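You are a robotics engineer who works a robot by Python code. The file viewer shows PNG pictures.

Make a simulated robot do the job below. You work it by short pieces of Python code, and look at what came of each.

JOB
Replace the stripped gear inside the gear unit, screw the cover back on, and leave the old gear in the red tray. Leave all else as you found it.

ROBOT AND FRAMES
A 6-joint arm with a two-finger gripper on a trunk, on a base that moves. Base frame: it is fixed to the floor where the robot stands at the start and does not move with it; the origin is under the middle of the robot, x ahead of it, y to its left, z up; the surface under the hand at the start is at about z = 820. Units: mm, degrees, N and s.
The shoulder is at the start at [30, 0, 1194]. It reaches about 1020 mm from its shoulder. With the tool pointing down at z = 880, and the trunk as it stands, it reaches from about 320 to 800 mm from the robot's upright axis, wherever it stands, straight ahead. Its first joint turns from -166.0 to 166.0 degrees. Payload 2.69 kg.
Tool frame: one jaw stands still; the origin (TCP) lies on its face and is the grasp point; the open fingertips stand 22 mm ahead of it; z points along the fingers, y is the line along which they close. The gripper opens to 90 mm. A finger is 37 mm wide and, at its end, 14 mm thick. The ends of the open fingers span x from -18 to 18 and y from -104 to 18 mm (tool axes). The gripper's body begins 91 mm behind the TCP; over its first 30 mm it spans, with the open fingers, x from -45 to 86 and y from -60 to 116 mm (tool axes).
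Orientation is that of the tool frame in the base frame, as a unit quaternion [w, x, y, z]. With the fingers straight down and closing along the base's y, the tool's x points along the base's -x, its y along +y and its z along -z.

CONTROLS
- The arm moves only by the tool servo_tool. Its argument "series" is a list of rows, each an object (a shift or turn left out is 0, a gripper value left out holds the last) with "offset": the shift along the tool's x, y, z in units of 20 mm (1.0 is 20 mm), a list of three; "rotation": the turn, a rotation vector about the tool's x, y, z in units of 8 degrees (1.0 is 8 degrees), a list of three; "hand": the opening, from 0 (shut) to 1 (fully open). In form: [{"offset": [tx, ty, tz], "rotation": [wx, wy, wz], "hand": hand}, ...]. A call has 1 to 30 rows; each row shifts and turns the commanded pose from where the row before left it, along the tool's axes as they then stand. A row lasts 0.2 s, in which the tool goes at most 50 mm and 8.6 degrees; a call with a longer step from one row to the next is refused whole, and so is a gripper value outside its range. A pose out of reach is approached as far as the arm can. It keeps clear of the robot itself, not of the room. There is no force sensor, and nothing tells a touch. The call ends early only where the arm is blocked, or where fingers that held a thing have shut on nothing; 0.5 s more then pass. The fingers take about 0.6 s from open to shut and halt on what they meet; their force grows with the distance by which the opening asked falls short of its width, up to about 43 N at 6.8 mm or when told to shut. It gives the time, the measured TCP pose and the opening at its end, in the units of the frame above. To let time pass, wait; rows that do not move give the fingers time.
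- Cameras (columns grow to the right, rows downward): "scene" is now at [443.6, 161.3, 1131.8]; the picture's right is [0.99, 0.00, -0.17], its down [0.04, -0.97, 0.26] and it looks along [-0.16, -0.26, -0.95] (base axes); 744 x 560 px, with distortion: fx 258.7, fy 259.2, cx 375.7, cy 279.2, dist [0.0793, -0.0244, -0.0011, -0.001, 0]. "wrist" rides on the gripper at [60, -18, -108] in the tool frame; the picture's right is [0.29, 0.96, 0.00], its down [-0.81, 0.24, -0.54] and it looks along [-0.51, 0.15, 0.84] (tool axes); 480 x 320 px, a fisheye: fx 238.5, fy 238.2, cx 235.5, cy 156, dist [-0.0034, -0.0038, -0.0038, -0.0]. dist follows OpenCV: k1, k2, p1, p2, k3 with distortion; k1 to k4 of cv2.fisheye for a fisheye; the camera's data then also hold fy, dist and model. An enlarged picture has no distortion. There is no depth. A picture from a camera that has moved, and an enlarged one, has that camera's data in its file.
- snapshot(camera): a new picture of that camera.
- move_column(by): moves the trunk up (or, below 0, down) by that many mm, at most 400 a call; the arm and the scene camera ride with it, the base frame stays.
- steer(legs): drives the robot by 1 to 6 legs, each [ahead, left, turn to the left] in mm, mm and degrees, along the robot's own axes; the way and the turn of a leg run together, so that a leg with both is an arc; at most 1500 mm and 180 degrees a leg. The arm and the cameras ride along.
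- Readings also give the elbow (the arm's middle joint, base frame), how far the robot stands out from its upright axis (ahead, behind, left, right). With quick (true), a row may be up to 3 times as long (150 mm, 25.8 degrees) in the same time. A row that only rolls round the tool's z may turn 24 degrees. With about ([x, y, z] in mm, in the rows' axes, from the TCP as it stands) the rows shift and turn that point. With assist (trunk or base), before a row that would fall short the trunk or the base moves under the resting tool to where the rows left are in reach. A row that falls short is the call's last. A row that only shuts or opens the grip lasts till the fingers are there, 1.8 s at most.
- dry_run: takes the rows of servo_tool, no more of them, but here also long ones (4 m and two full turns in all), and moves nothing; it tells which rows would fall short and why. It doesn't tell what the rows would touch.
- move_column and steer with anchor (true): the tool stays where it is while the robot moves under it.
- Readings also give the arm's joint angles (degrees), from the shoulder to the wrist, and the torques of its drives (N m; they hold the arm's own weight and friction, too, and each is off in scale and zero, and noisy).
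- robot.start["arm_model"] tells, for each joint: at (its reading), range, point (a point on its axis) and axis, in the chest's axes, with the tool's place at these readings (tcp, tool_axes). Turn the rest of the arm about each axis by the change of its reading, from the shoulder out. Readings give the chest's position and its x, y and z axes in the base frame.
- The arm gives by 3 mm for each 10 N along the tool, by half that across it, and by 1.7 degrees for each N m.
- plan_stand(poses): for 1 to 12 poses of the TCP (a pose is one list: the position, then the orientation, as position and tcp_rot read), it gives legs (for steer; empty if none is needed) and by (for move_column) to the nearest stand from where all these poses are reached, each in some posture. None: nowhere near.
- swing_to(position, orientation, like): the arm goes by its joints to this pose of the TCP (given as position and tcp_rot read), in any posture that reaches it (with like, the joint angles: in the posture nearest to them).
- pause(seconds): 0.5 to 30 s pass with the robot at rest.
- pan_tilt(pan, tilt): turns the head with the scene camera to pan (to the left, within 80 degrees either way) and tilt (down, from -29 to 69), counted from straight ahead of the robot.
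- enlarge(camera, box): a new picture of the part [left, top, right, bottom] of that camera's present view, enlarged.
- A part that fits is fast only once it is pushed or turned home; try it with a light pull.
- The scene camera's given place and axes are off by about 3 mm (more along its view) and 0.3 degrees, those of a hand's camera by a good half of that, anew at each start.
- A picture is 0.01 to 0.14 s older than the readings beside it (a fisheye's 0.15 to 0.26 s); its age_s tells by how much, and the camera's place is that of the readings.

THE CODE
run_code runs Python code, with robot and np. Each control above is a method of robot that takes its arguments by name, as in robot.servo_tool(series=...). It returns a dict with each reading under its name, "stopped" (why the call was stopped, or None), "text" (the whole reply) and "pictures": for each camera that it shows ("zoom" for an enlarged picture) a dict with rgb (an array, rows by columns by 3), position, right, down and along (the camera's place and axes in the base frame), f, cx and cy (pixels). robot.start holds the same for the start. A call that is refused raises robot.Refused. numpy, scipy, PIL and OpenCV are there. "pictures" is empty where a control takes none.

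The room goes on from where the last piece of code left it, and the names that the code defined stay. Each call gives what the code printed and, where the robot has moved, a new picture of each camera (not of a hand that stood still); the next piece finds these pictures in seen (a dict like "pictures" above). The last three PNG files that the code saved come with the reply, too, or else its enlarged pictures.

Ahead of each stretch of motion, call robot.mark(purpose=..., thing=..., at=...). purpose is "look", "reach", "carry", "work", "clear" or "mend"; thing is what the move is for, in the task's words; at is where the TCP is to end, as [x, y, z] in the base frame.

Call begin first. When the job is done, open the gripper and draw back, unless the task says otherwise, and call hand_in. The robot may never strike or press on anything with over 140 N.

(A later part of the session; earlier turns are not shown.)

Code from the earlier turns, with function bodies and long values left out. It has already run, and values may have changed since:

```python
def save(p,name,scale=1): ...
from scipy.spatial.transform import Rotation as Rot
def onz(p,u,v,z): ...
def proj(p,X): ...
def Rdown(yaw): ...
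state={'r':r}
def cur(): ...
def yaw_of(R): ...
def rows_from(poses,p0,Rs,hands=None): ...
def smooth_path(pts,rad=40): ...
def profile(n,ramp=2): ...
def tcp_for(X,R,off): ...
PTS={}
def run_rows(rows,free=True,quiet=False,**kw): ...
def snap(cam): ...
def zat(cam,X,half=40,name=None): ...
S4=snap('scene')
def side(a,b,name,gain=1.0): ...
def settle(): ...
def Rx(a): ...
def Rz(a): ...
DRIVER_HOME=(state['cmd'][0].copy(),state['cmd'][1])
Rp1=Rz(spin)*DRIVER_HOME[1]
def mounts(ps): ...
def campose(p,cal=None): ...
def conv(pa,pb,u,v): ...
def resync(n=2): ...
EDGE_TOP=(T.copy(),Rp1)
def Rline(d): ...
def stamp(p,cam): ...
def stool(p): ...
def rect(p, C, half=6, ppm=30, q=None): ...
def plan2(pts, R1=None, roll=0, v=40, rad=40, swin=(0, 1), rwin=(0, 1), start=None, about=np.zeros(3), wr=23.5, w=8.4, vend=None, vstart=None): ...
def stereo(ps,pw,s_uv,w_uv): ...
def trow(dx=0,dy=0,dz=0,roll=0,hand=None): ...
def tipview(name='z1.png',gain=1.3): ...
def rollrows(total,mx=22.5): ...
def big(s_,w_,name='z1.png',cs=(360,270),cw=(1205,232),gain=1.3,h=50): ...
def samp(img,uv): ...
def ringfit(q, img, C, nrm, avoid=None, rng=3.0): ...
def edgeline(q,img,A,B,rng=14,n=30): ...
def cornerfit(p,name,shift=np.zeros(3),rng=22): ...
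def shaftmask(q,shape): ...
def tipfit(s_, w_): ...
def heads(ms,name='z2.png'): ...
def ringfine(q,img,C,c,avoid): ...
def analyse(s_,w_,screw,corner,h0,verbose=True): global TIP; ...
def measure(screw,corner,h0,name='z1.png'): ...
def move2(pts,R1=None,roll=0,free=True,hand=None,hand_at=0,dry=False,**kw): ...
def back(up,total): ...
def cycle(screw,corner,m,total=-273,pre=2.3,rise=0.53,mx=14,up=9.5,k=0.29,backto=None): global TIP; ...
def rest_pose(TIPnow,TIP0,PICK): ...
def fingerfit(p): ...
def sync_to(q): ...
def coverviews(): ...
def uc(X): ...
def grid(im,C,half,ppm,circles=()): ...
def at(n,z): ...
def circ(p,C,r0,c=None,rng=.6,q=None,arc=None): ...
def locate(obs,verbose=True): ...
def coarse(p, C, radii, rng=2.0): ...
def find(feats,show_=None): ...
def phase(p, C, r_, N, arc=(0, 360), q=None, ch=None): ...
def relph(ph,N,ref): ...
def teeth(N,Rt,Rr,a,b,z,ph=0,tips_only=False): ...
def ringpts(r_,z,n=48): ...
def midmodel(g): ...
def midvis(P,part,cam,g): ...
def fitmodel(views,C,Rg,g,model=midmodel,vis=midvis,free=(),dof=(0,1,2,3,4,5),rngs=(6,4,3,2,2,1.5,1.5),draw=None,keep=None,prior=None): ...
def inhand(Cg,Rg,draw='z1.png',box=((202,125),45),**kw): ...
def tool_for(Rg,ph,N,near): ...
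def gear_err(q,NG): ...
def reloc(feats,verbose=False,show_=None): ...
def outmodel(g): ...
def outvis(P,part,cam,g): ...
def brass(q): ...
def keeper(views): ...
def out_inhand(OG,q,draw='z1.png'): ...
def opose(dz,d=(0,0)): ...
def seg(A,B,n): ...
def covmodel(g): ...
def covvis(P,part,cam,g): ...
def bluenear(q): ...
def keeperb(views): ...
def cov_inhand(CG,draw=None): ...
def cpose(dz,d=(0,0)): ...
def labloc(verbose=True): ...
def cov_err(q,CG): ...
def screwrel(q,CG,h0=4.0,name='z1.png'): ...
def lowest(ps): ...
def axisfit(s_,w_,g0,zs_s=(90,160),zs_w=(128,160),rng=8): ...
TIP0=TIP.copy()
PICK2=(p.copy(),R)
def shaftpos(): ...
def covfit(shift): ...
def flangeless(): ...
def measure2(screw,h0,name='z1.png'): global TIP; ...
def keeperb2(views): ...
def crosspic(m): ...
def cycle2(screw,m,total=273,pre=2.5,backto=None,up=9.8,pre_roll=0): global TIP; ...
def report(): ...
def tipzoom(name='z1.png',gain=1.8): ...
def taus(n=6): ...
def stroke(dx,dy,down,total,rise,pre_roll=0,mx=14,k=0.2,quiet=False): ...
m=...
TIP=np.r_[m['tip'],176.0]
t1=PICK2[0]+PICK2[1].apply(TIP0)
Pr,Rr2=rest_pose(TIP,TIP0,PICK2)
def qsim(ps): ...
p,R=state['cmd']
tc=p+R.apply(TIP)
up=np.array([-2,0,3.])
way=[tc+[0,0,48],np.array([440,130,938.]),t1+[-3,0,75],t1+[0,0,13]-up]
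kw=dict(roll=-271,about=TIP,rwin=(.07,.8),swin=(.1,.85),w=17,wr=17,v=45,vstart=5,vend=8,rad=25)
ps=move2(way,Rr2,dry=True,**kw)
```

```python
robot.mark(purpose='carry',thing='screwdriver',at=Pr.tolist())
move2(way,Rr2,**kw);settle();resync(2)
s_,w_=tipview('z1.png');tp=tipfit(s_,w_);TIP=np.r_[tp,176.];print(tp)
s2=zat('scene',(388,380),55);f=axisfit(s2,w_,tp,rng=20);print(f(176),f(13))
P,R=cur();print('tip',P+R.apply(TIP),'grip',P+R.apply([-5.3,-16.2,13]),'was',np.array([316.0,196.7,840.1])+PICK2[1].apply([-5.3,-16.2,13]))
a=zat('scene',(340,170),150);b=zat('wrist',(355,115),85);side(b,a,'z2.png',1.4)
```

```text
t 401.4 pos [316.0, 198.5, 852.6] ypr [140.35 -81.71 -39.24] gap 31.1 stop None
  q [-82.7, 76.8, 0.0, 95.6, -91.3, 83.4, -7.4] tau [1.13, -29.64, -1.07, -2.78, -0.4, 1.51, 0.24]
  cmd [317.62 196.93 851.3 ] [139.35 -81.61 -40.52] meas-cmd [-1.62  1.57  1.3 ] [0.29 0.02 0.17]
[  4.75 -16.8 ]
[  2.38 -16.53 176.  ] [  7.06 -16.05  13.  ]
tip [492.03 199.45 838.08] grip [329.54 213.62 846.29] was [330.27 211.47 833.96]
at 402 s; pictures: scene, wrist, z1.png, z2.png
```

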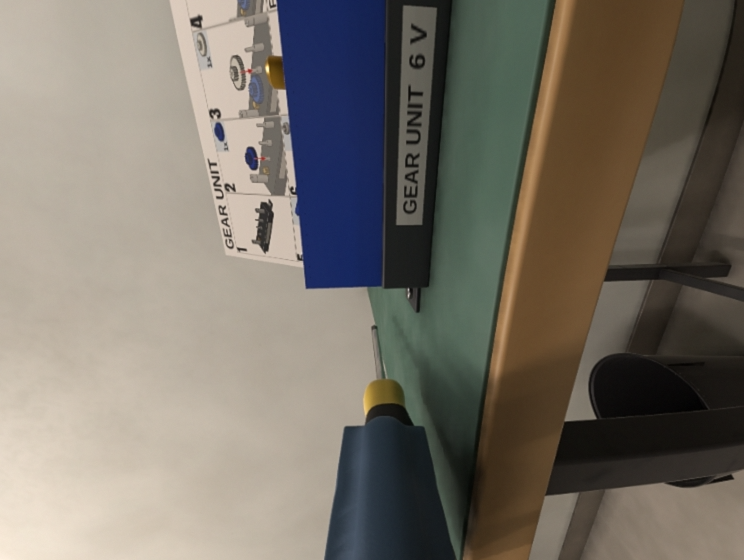

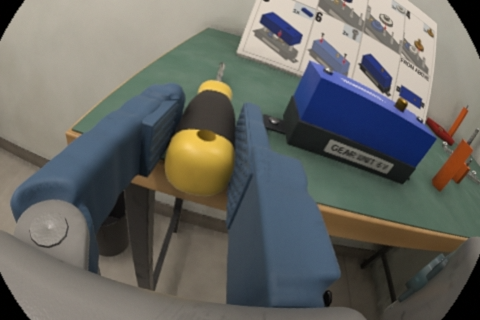

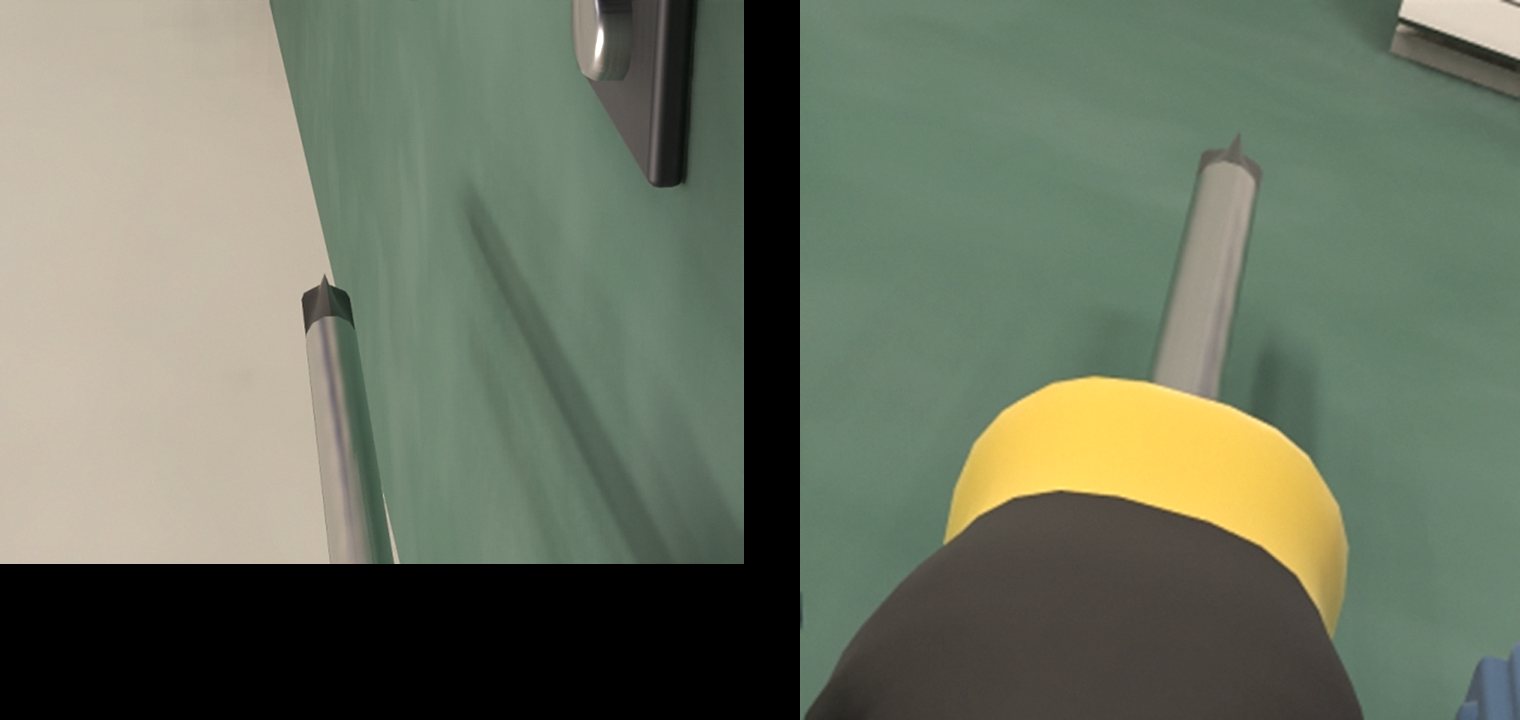

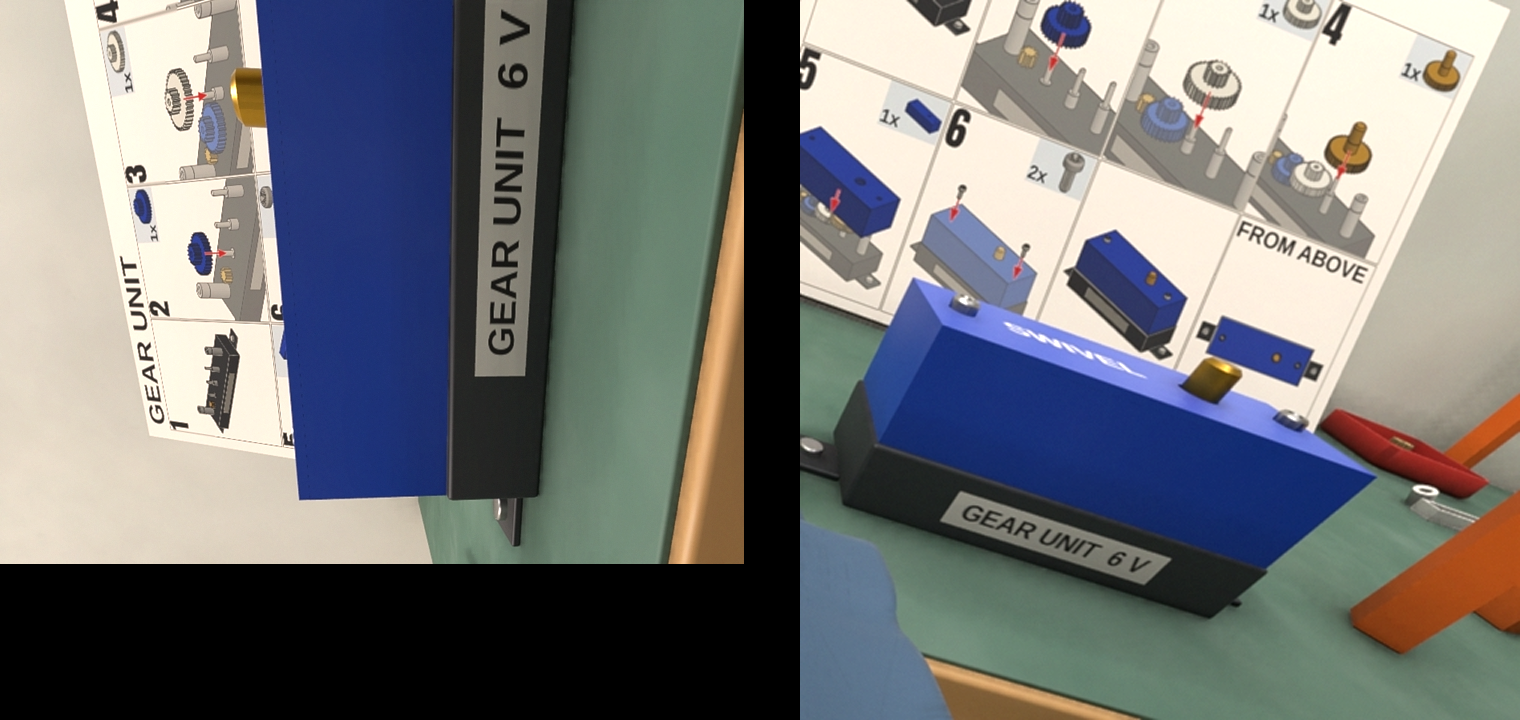

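```python
p,R=state['cmd'];Tg=p+[2.5,-1,-11.6]
robot.mark(purpose='carry',thing='screwdriver',at=Tg.tolist())
rows=rows_from([(p+(Tg-p)*f_,R) for f_ in(.3,.68,.9,1)],p,R)+[trow(hand=45)]
run_rows(rows,free=False);settle()
s_,w_=tipview('z1.png');s2=zat('scene',(388,380),55);w2=zat('wrist',(190,135),65);side(w2,s2,'z2.png',1.3)
print(PTS['dhole'],PTS['dtip'],DRIVER_HOME[0],yaw_of(DRIVER_HOME[1]),EDGE_TOP,yaw_of(Rp1),PTS['tcorner'])
print('home grip: hole',DRIVER_HOME[1].inv().apply(PTS['dhole']-DRIVER_HOME[0]),'tip',DRIVER_HOME[1].inv().apply(PTS['dtip']-DRIVER_HOME[0]))
```

```text
t 403.3 pos [317.1, 197.0, 842.8] ypr [138.48 -81.78 -41.28] gap 44.9 stop None
  q [-82.5, 78.5, 0.0, 94.3, -91.7, 83.7, -7.1] tau [0.65, -28.27, -0.22, -2.66, -0.33, 1.42, 0.1]
  cmd [318.4  197.55 841.2 ] [140.59 -81.73 -39.05] meas-cmd [-1.3  -0.55  1.6 ] [-0.14 -0.23 -0.2 ]
[ 602.33 -797.3   851.34] [ 428.88 -721.8   825.99] [ 581.03 -762.79  847.32] [-21.95   1.87  -4.64] (array([329.64, 196.41, 846.8 ]), Rotation.from_matrix(array([[ 0.98, -0.17,  0.02],
                            [-0.17, -0.98,  0.09],
                            [-0.  , -0.09, -1.  ]]))) [170.04  -0.87   4.92] [ 646.12 -849.67  820.66]
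home grip: hole [-32.69 -24.26  -1.91] tip [156.42 -17.11  22.92]
at 404 s; pictures: scene, wrist, z1.png, z2.png
```

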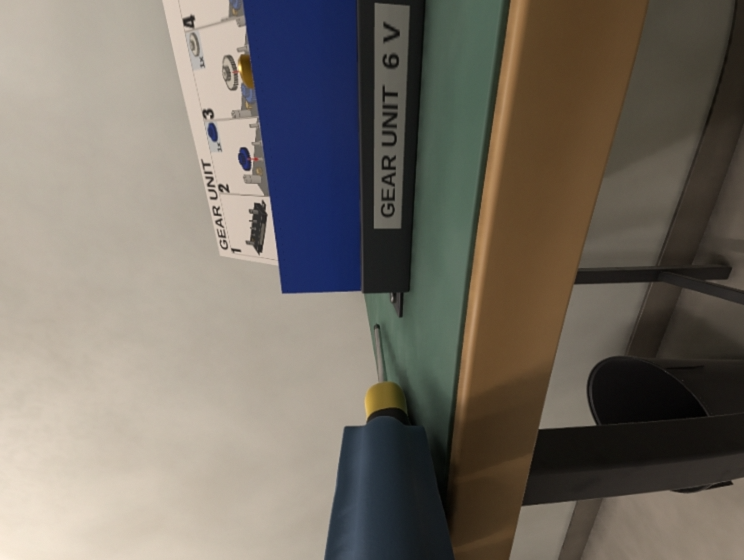

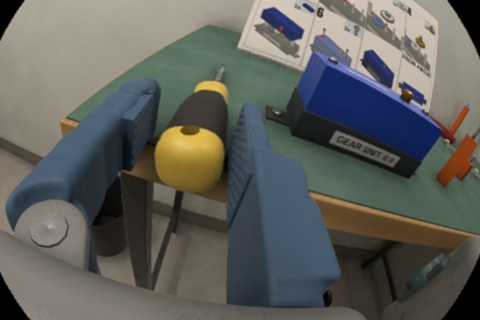

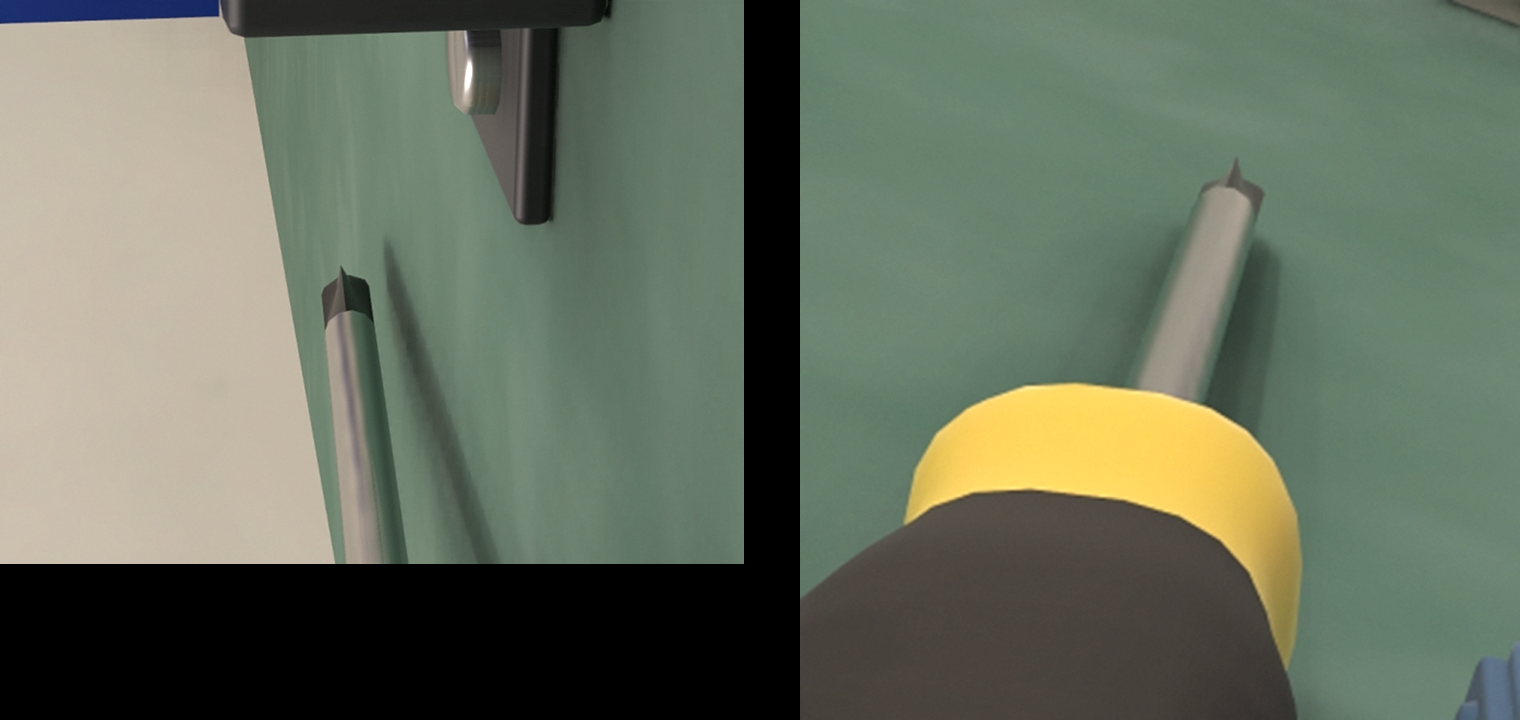

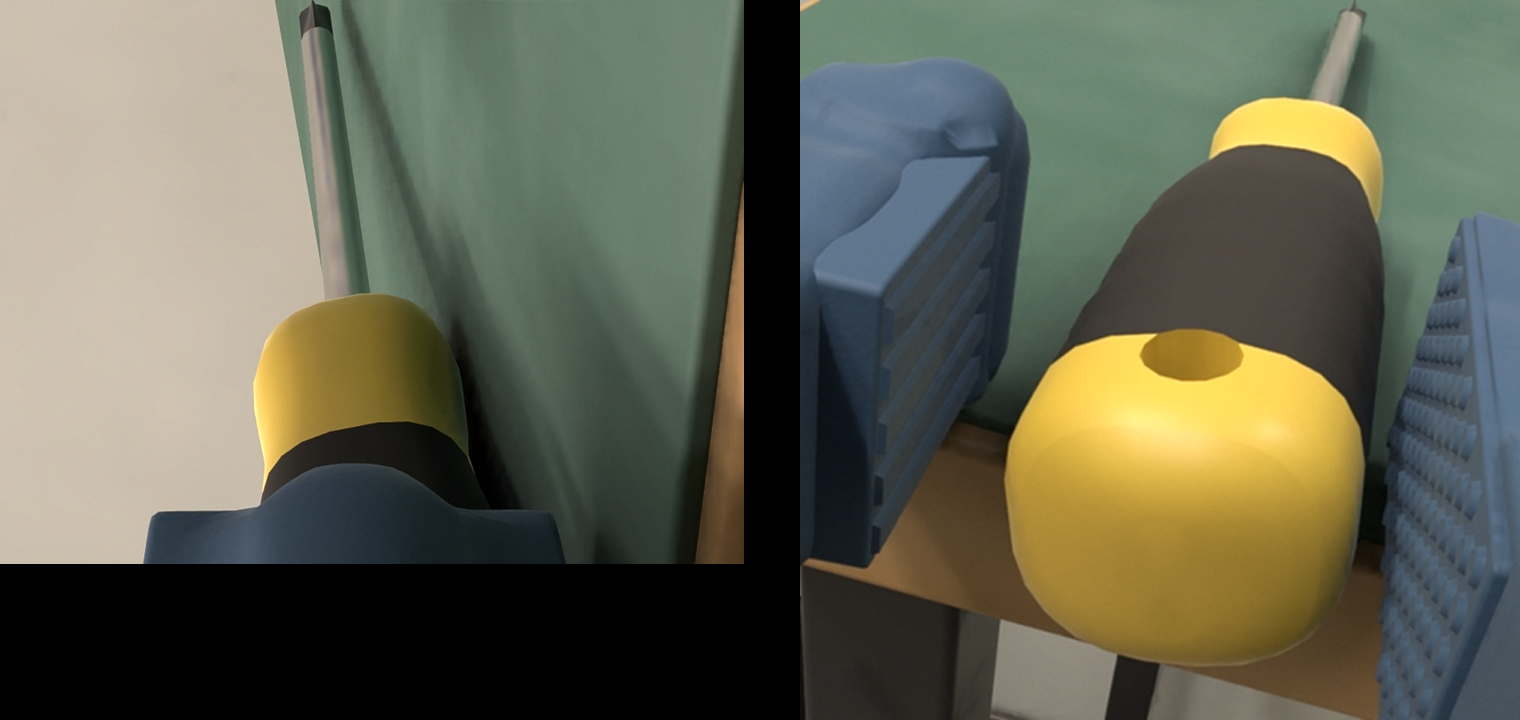

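```python
By,e1=stereo(s_,w_,(342,266),(1264,194));Bx,e2=stereo(s_,w_,(322,290),(1236,157));print(By,e1,Bx,e2)
tipT=np.array([By[0]-.3,Bx[1],(By[2]+Bx[2])/2+2.7]);gT=np.array([-5.5,-18.2,13])
q=campose(s_);Xt=q['P']+q['R'].apply(tipT);Xg=q['P']+q['R'].apply(gT);ax=(Xt-Xg)/np.linalg.norm(Xt-Xg);bear=np.degrees(np.arctan2(ax[1],ax[0]));print(Xt,Xg,bear)
Rtop=Rdown(bear+180)*Rx(5);A_g=Xt-ax*157;Tg=tcp_for(A_g,Rtop,[0,-16.4,12]);print(Tg);Tg[2]=846.8
p,R=state['cmd'];side_=R.apply([0,4,0])
way=[p+side_+[1,0,7],Tg+side_+[-6,0,17],Tg+side_*.7+[0,0,5],Tg]
kw=dict(swin=(.12,.8),v=12,vend=4,rad=5,w=8.4)
ps,rows=plan2(way,Rtop,**kw)
for P_,Rn in ps:
    H=np.array([[x,y,22] for x in(-18,18) for y in(0,10)]);print(np.round(P_),np.round((P_+Rn.apply(H))[:,2].min(),1),np.round(Rn.inv().apply(A_g-P_),1))
assert all((P_+Rn.apply(H))[:,2].min()>821 for P_,Rn in ps)
robot.mark(purpose='reach',thing='screwdriver',at=Tg.tolist())
run_rows(rows+[trow(hand=0)],free=False);settle()
```

```text
[  3.05 -12.86 174.02] 0.0 [  5.56 -16.4  174.49] 0.06
[494.09 196.61 826.4 ] [331.1  213.94 835.82] -6.069480577106999
[336.38 195.9  845.93]
[319. 196. 844.] 824.0 [ -6.9 -19.1  18.7]
[319. 194. 847.] 825.2 [ -8.3 -20.3  19.2]
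[320. 194. 850.] 825.3 [ -8.4 -20.8  20.1]
[322. 193. 852.] 825.7 [ -8.4 -20.9  21. ]
[323. 193. 854.] 826.7 [ -8.3 -20.8  22.2]
[325. 193. 857.] 828.1 [ -8.1 -20.6  23.6]
[327. 192. 859.] 830.1 [ -7.5 -20.4  25.5]
[328. 192. 861.] 832.5 [ -6.6 -20.2  27.3]
[331. 192. 861.] 833.4 [ -5.2 -19.8  27.2]
[333. 192. 859.] 832.5 [ -2.4 -19.4  25.1]
[334. 193. 856.] 831.9 [  0.  -19.1  22.7]
[335. 193. 852.] 829.5 [  0.6 -18.4  18.6]
[336. 195. 848.] 825.2 [  0.  -16.9  14.1]
[336. 196. 847.] 824.0 [  0.  -16.3  12.9]
t 407.9 pos [335.3, 195.1, 847.0] ypr [174.07  -0.82   4.78] gap 32.8 stop None
  q [-54.8, 52.9, 0.0, 101.5, 5.9, 21.1, -124.9] tau [2.76, -27.18, -0.27, -5.45, -0.09, -0.73, 0.23]
  cmd [336.38 195.9  846.8 ] [173.95  -0.53   4.97] meas-cmd [-1.08 -0.8   0.2 ] [-0.2  -0.3   0.09]
at 408 s; pictures: scene, wrist
```

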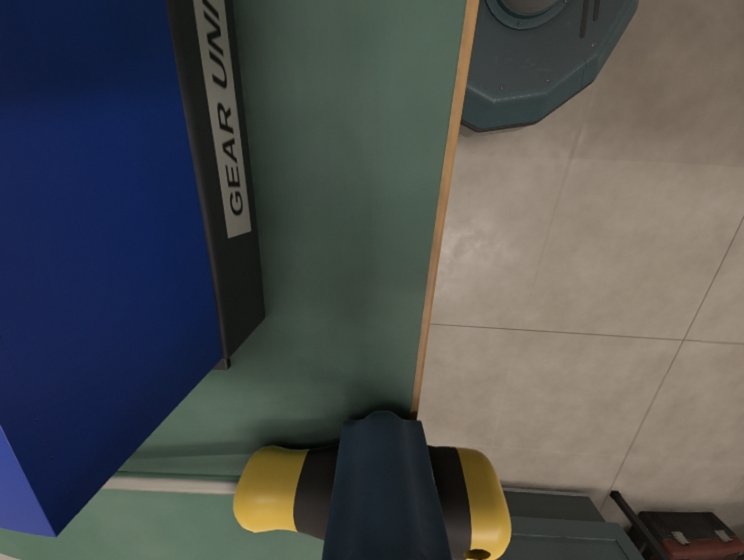

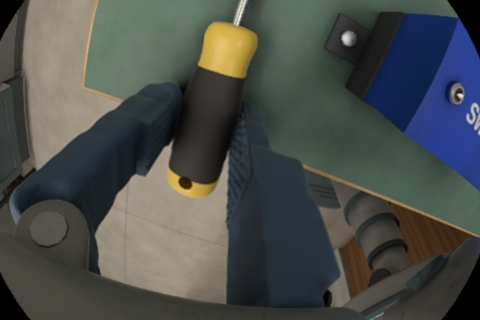

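```python
p,R=state['cmd'];Hh=np.array([580.3,-762.7,846.8])+[-1.5,2,0];RH=DRIVER_HOME[1]
spin=-(yaw_of(R)[0]+22)
way=[p+[0,0,150],np.array([440,-250,1020.]),np.array([520,-690,1025.]),Hh+[-2,2,105],Hh+[0,0,14]]
P_,s=smooth_path([p]+way,45);L=s[-1]
rv=(R.inv()*Rz(-spin)*RH).as_rotvec(degrees=True)
xs=np.linspace(0,1,600);ys=np.clip((xs-.06)/(.80-.06),0,1);vv=np.minimum(48,np.minimum(10+.6*xs*L,8+.55*(1-xs)*L))
cost=np.r_[0,np.cumsum(np.maximum(np.diff(xs)*L/vv[1:],np.diff(ys)*abs(spin)/10.5))]
X_=np.interp(profile(30,ramp=1.2)*cost[-1],cost,xs);print(L,cost[-1])
psH=[(np.array([np.interp(x*L,s,P_[:,k]) for k in range(3)]),Rz(spin*np.interp(x,xs,ys))*R*Rot.from_rotvec(rv*np.interp(x,xs,ys),degrees=True)) for x in X_]
rowsH=rows_from(psH,p,R);print(max(np.linalg.norm(x['offset'])*20 for x in rowsH),max(np.linalg.norm(x['rotation'])*8 for x in rowsH))
print(robot.dry_run(series=rowsH)['text'])
u_s,u_l=Rz(-9.5).apply([1,0,0]),Rz(80.5).apply([1,0,0])
Hb=np.array([[x,y,z] for x in(-45,86) for y in(-60,116) for z in(-91,-150)]+[[0,93,-55],[157,-17,23],[-45,-16,12]])
for Pn,Rn in psH:
    W=Pn+Rn.apply(Hb);print(np.round(Pn),round(yaw_of(Rn)[0]),'tip',np.round(W[-2]),'cam',np.round(W[-3]),'to back edge',round(((PTS['tcorner']-W)@u_s).min()),'to right edge',round(((W-PTS['tcorner'])@u_l).min()))
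```

```text
1235.4730359070259 28.807512213946815
48.473157083248246 10.389305723104078
every row is in reach
[336. 196. 851.] 174 tip [495. 198. 830.] cam [326.  99. 898.] to back edge 322 to right edge 849
[336. 196. 867.] 174 tip [495. 198. 846.] cam [326.  99. 914.] to back edge 322 to right edge 849
[336. 196. 899.] 174 tip [495. 198. 877.] cam [326.  99. 946.] to back edge 322 to right edge 849
[336. 196. 947.] 168 tip [494. 183. 925.] cam [317. 100. 993.] to back edge 320 to right edge 848
[340. 180. 990.] 158 tip [493. 139. 969.] cam [ 304.   90. 1037.] to back edge 315 to right edge 821
[ 351.  135. 1000.] 148 tip [493.  67. 979.] cam [ 298.   53. 1047.] to back edge 302 to right edge 770
[ 362.   88. 1002.] 137 tip [490.  -5. 981.] cam [ 295.   16. 1049.] to back edge 294 to right edge 723
[ 372.   41. 1005.] 127 tip [482. -74. 983.] cam [ 295.  -18. 1052.] to back edge 290 to right edge 680
[ 383.   -7. 1007.] 117 tip [ 470. -139.  986.] cam [ 296.  -50. 1054.] to back edge 291 to right edge 643
[ 394.  -54. 1010.] 106 tip [ 456. -199.  988.] cam [ 301.  -81. 1056.] to back edge 295 to right edge 610
[ 405. -101. 1012.] 96 tip [ 440. -255.  991.] cam [ 308. -111. 1059.] to back edge 288 to right edge 552
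[ 416. -148. 1015.] 85 tip [ 422. -306.  993.] cam [ 319. -140. 1061.] to back edge 284 to right edge 499
[ 427. -195. 1017.] 75 tip [ 405. -352.  996.] cam [ 333. -170. 1064.] to back edge 268 to right edge 451
[ 438. -242. 1019.] 64 tip [ 387. -392.  998.] cam [ 350. -201. 1066.] to back edge 243 to right edge 408
[ 447. -290. 1020.] 54 tip [ 371. -428.  999.] cam [ 368. -233. 1067.] to back edge 222 to right edge 370
[ 456. -338. 1021.] 44 tip [ 356. -460. 1000.] cam [ 389. -267. 1068.] to back edge 204 to right edge 336
[ 465. -385. 1022.] 33 tip [ 344. -488. 1000.] cam [ 411. -304. 1068.] to back edge 187 to right edge 307
[ 473. -433. 1022.] 23 tip [ 336. -512. 1001.] cam [ 435. -343. 1069.] to back edge 173 to right edge 282
[ 482. -481. 1023.] 13 tip [ 333. -533. 1001.] cam [ 461. -386. 1069.] to back edge 162 to right edge 256
[ 491. -528. 1023.] 2 tip [ 334. -553. 1002.] cam [ 487. -431. 1070.] to back edge 152 to right edge 223
[ 499. -576. 1024.] -8 tip [ 341. -573. 1002.] cam [ 513. -480. 1070.] to back edge 144 to right edge 192
[ 508. -624. 1024.] -19 tip [ 353. -592. 1003.] cam [ 539. -531. 1071.] to back edge 109 to right edge 142
[ 518. -671. 1022.] -22 tip [ 366. -630. 1001.] cam [ 555. -581. 1069.] to back edge 84 to right edge 95
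[ 537. -710. 1003.] -22 tip [ 385. -669.  981.] cam [ 574. -620. 1049.] to back edge 59 to right edge 59
[ 561. -739.  972.] -22 tip [ 408. -698.  950.] cam [ 597. -649. 1018.] to back edge 31 to right edge 34
[ 576. -757.  930.] -22 tip [ 423. -716.  908.] cam [ 612. -667.  977.] to back edge 13 to right edge 19
[ 578. -760.  895.] -22 tip [ 425. -719.  873.] cam [ 615. -670.  942.] to back edge 10 to right edge 17
[ 578. -760.  875.] -22 tip [ 426. -719.  853.] cam [ 615. -670.  921.] to back edge 10 to right edge 17
[ 579. -761.  864.] -22 tip [ 426. -719.  842.] cam [ 615. -670.  911.] to back edge 9 to right edge 16
[ 579. -761.  861.] -22 tip [ 426. -719.  839.] cam [ 615. -670.  907.] to back edge 9 to right edge 16
at 408 s; pictures: scene, wrist
```

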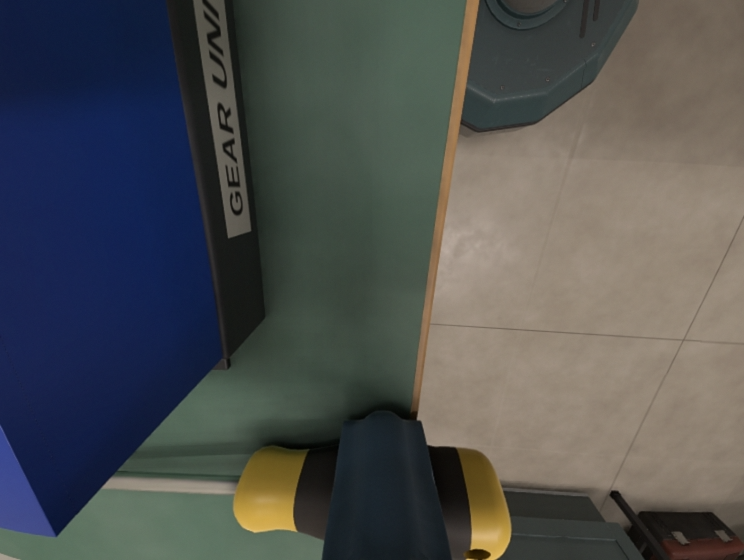

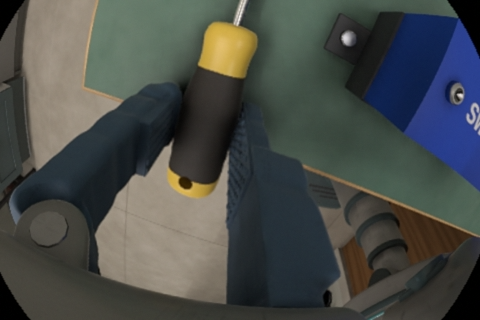

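```python
inw=np.array([-4,4,5.])
psH2=[(Pn+inw*np.clip((i-15)/8,0,1),Rn) for i,(Pn,Rn) in enumerate(psH)]
robot.mark(purpose='carry',thing='screwdriver',at=Hh.tolist())
run_rows(rows_from(psH2,p,R),quick=True);settle();resync(2)
s_=snap('scene');print(proj(campose(s_),np.array([635.6,-485.3,830])))
a=zat('scene',np.array([635.6,-485.3,830]),60);save(a,'z1.png',1.5)
```

```text
t 415.5 pos [574.0, -759.4, 869.4] ypr [-22.22   1.6   -4.59] gap 32.8 stop None
  q [39.4, 71.2, 0.0, 52.8, -5.7, 54.1, -14.2] tau [1.28, -35.12, 0.38, -9.82, -0.11, -0.22, 0.06]
  cmd [ 574.8 -756.7  865.8] [-21.95   1.87  -4.64] meas-cmd [-0.8 -2.7  3.6] [ 0.04 -0.29 -0.25]
[ 6602.57 27072.25]
Traceback (most recent call last):
  File "code163", line 6, in <module>
    a=zat('scene',np.array([635.6,-485.3,830]),60);save(a,'z1.png',1.5)
  File "code35", line 30, in zat
    p=stamp(zoom(cam,[int(round(x)) for x in box]),cam)
            ~~~~^^^^^^^^^^^^^^^^^^^^^^^^^^^^^^^^^^
  File "code2", line 9, in zoom
    r=robot.enlarge(camera=cam,box=box)
Refused: 6523 is not a number from 0 to 744
at 416 s; pictures: scene, wrist
```

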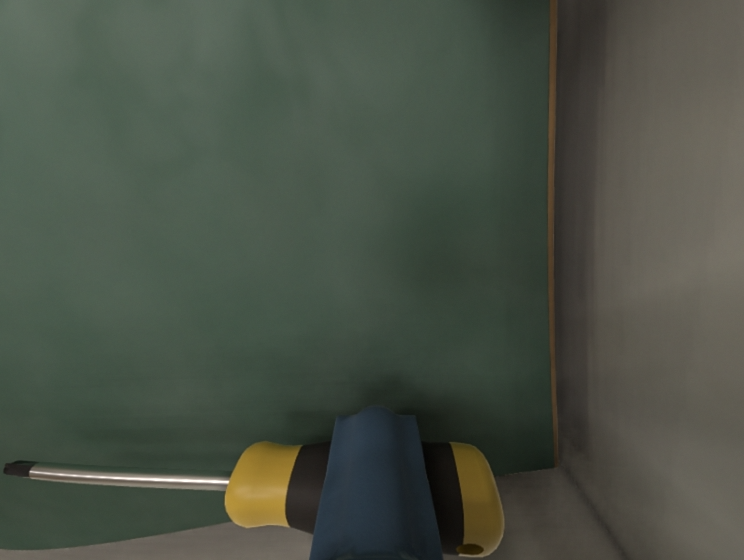

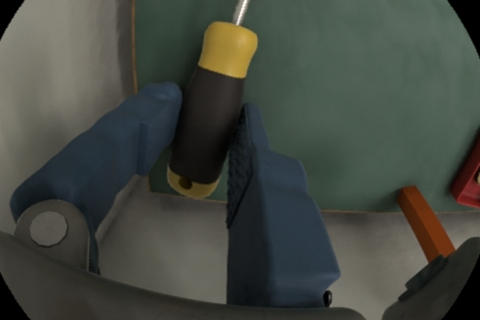

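```python
p,R=state['cmd'];Tg=Hh+[0,0,-.3]
robot.mark(purpose='carry',thing='screwdriver',at=Tg.tolist())
ps,rows=plan2([Tg+[0,0,8],Tg],RH,v=10,vend=2.5,rad=4)
run_rows(rows,free=False)
assert cur()[0][2]<849.2
robot.mark(purpose='clear',thing='screwdriver',at=[480,-620,1020])
run_rows([trow(hand=41),trow(dy=3,dz=-1)],quiet=True)
p,R=state['cmd']
move2([p+R.apply([0,0,-30]),p+[-4,6,110],np.array([480,-620,1020.])],R,v=40,vstart=8,vend=15,rad=40);settle()
w_=snap('wrist');print(proj(campose(w_),np.array([635.6,-485.3,830])))
```

```text
t 417.2 pos [578.1, -759.5, 847.4] ypr [-21.73   1.78  -5.03] gap 32.8 stop None
  q [39.1, 74.2, 0.0, 50.2, -6.2, 53.8, -14.0] tau [2.53, -33.19, -0.4, -7.71, -0.43, 0.01, 0.18]
  cmd [ 578.8 -760.7  846.5] [-21.95   1.87  -4.64] meas-cmd [-0.7  1.2  0.9] [-0.38 -0.07  0.22]
t 420.9 pos [479.6, -619.2, 1020.5] ypr [-21.73   1.78  -5.03] gap 40.9 stop None
  q [34.4, 37.0, 0.0, 97.4, -7.4, 44.3, -7.7] tau [1.6, -26.29, -0.48, -7.98, -0.16, -0.16, 0.13]
  cmd [ 480. -620. 1020.] [-21.95   1.87  -4.64] meas-cmd [-0.4  0.8  0.5] [-0.38 -0.07  0.22]
[339.28 171.64]
at 421 s; pictures: scene, wrist
```

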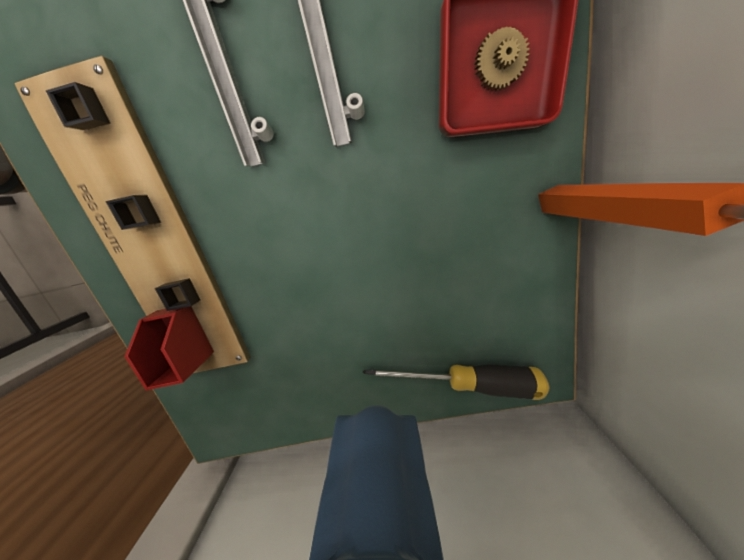

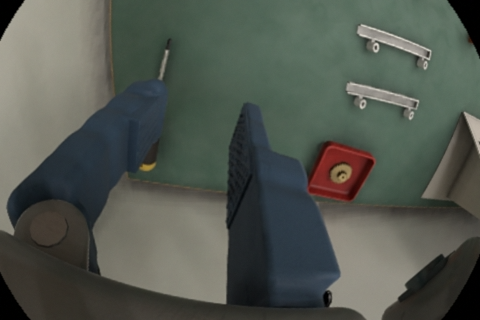

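```python
s_=snap('scene');qs=campose(s_)
print('tip',onz(qs,364,372,826)-PTS['dtip'],'hole',onz(qs,539,394,851.3)-PTS['dhole'])
old=S4 if 'rgb' in S4 else S4['scene']
save(np.hstack([old['rgb'],s_['rgb']]),'z1.png')
a=zat('scene',(505,60),58);save(a,'z2.png',1.2)
```

```text
tip [-3.18  4.71  0.01] hole [-1.89  4.31 -0.04]
at 421 s; pictures: z1.png, z2.png
```

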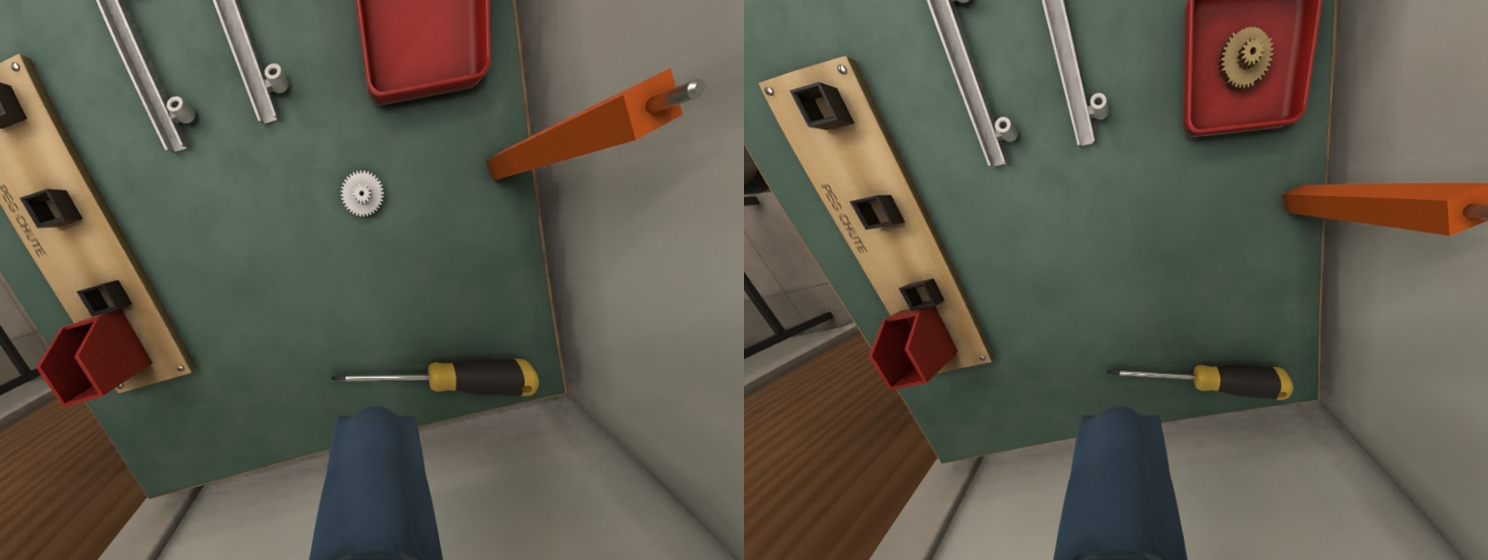

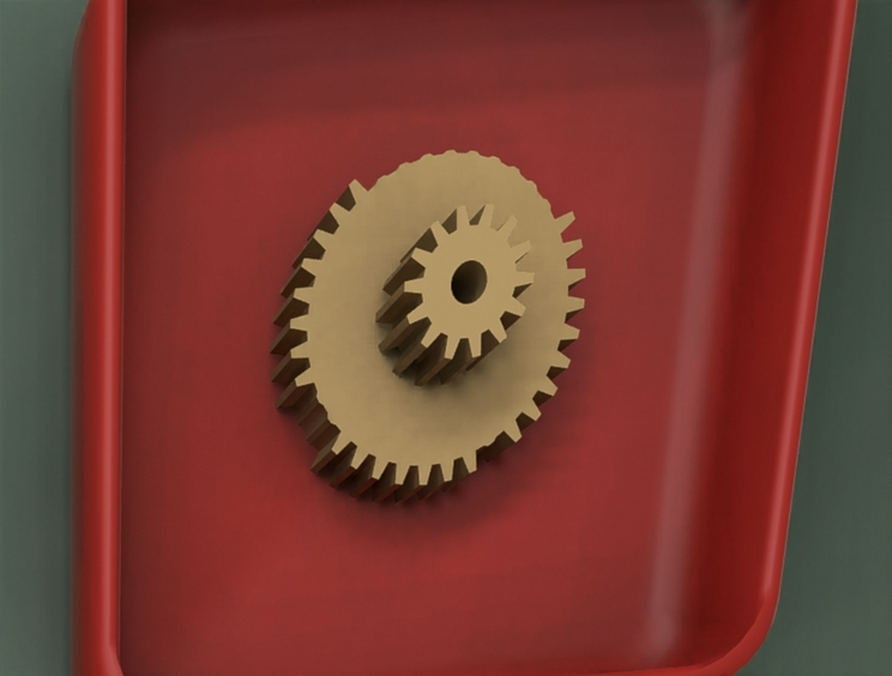

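Request:
hand_in()

```text
Handed in.
```

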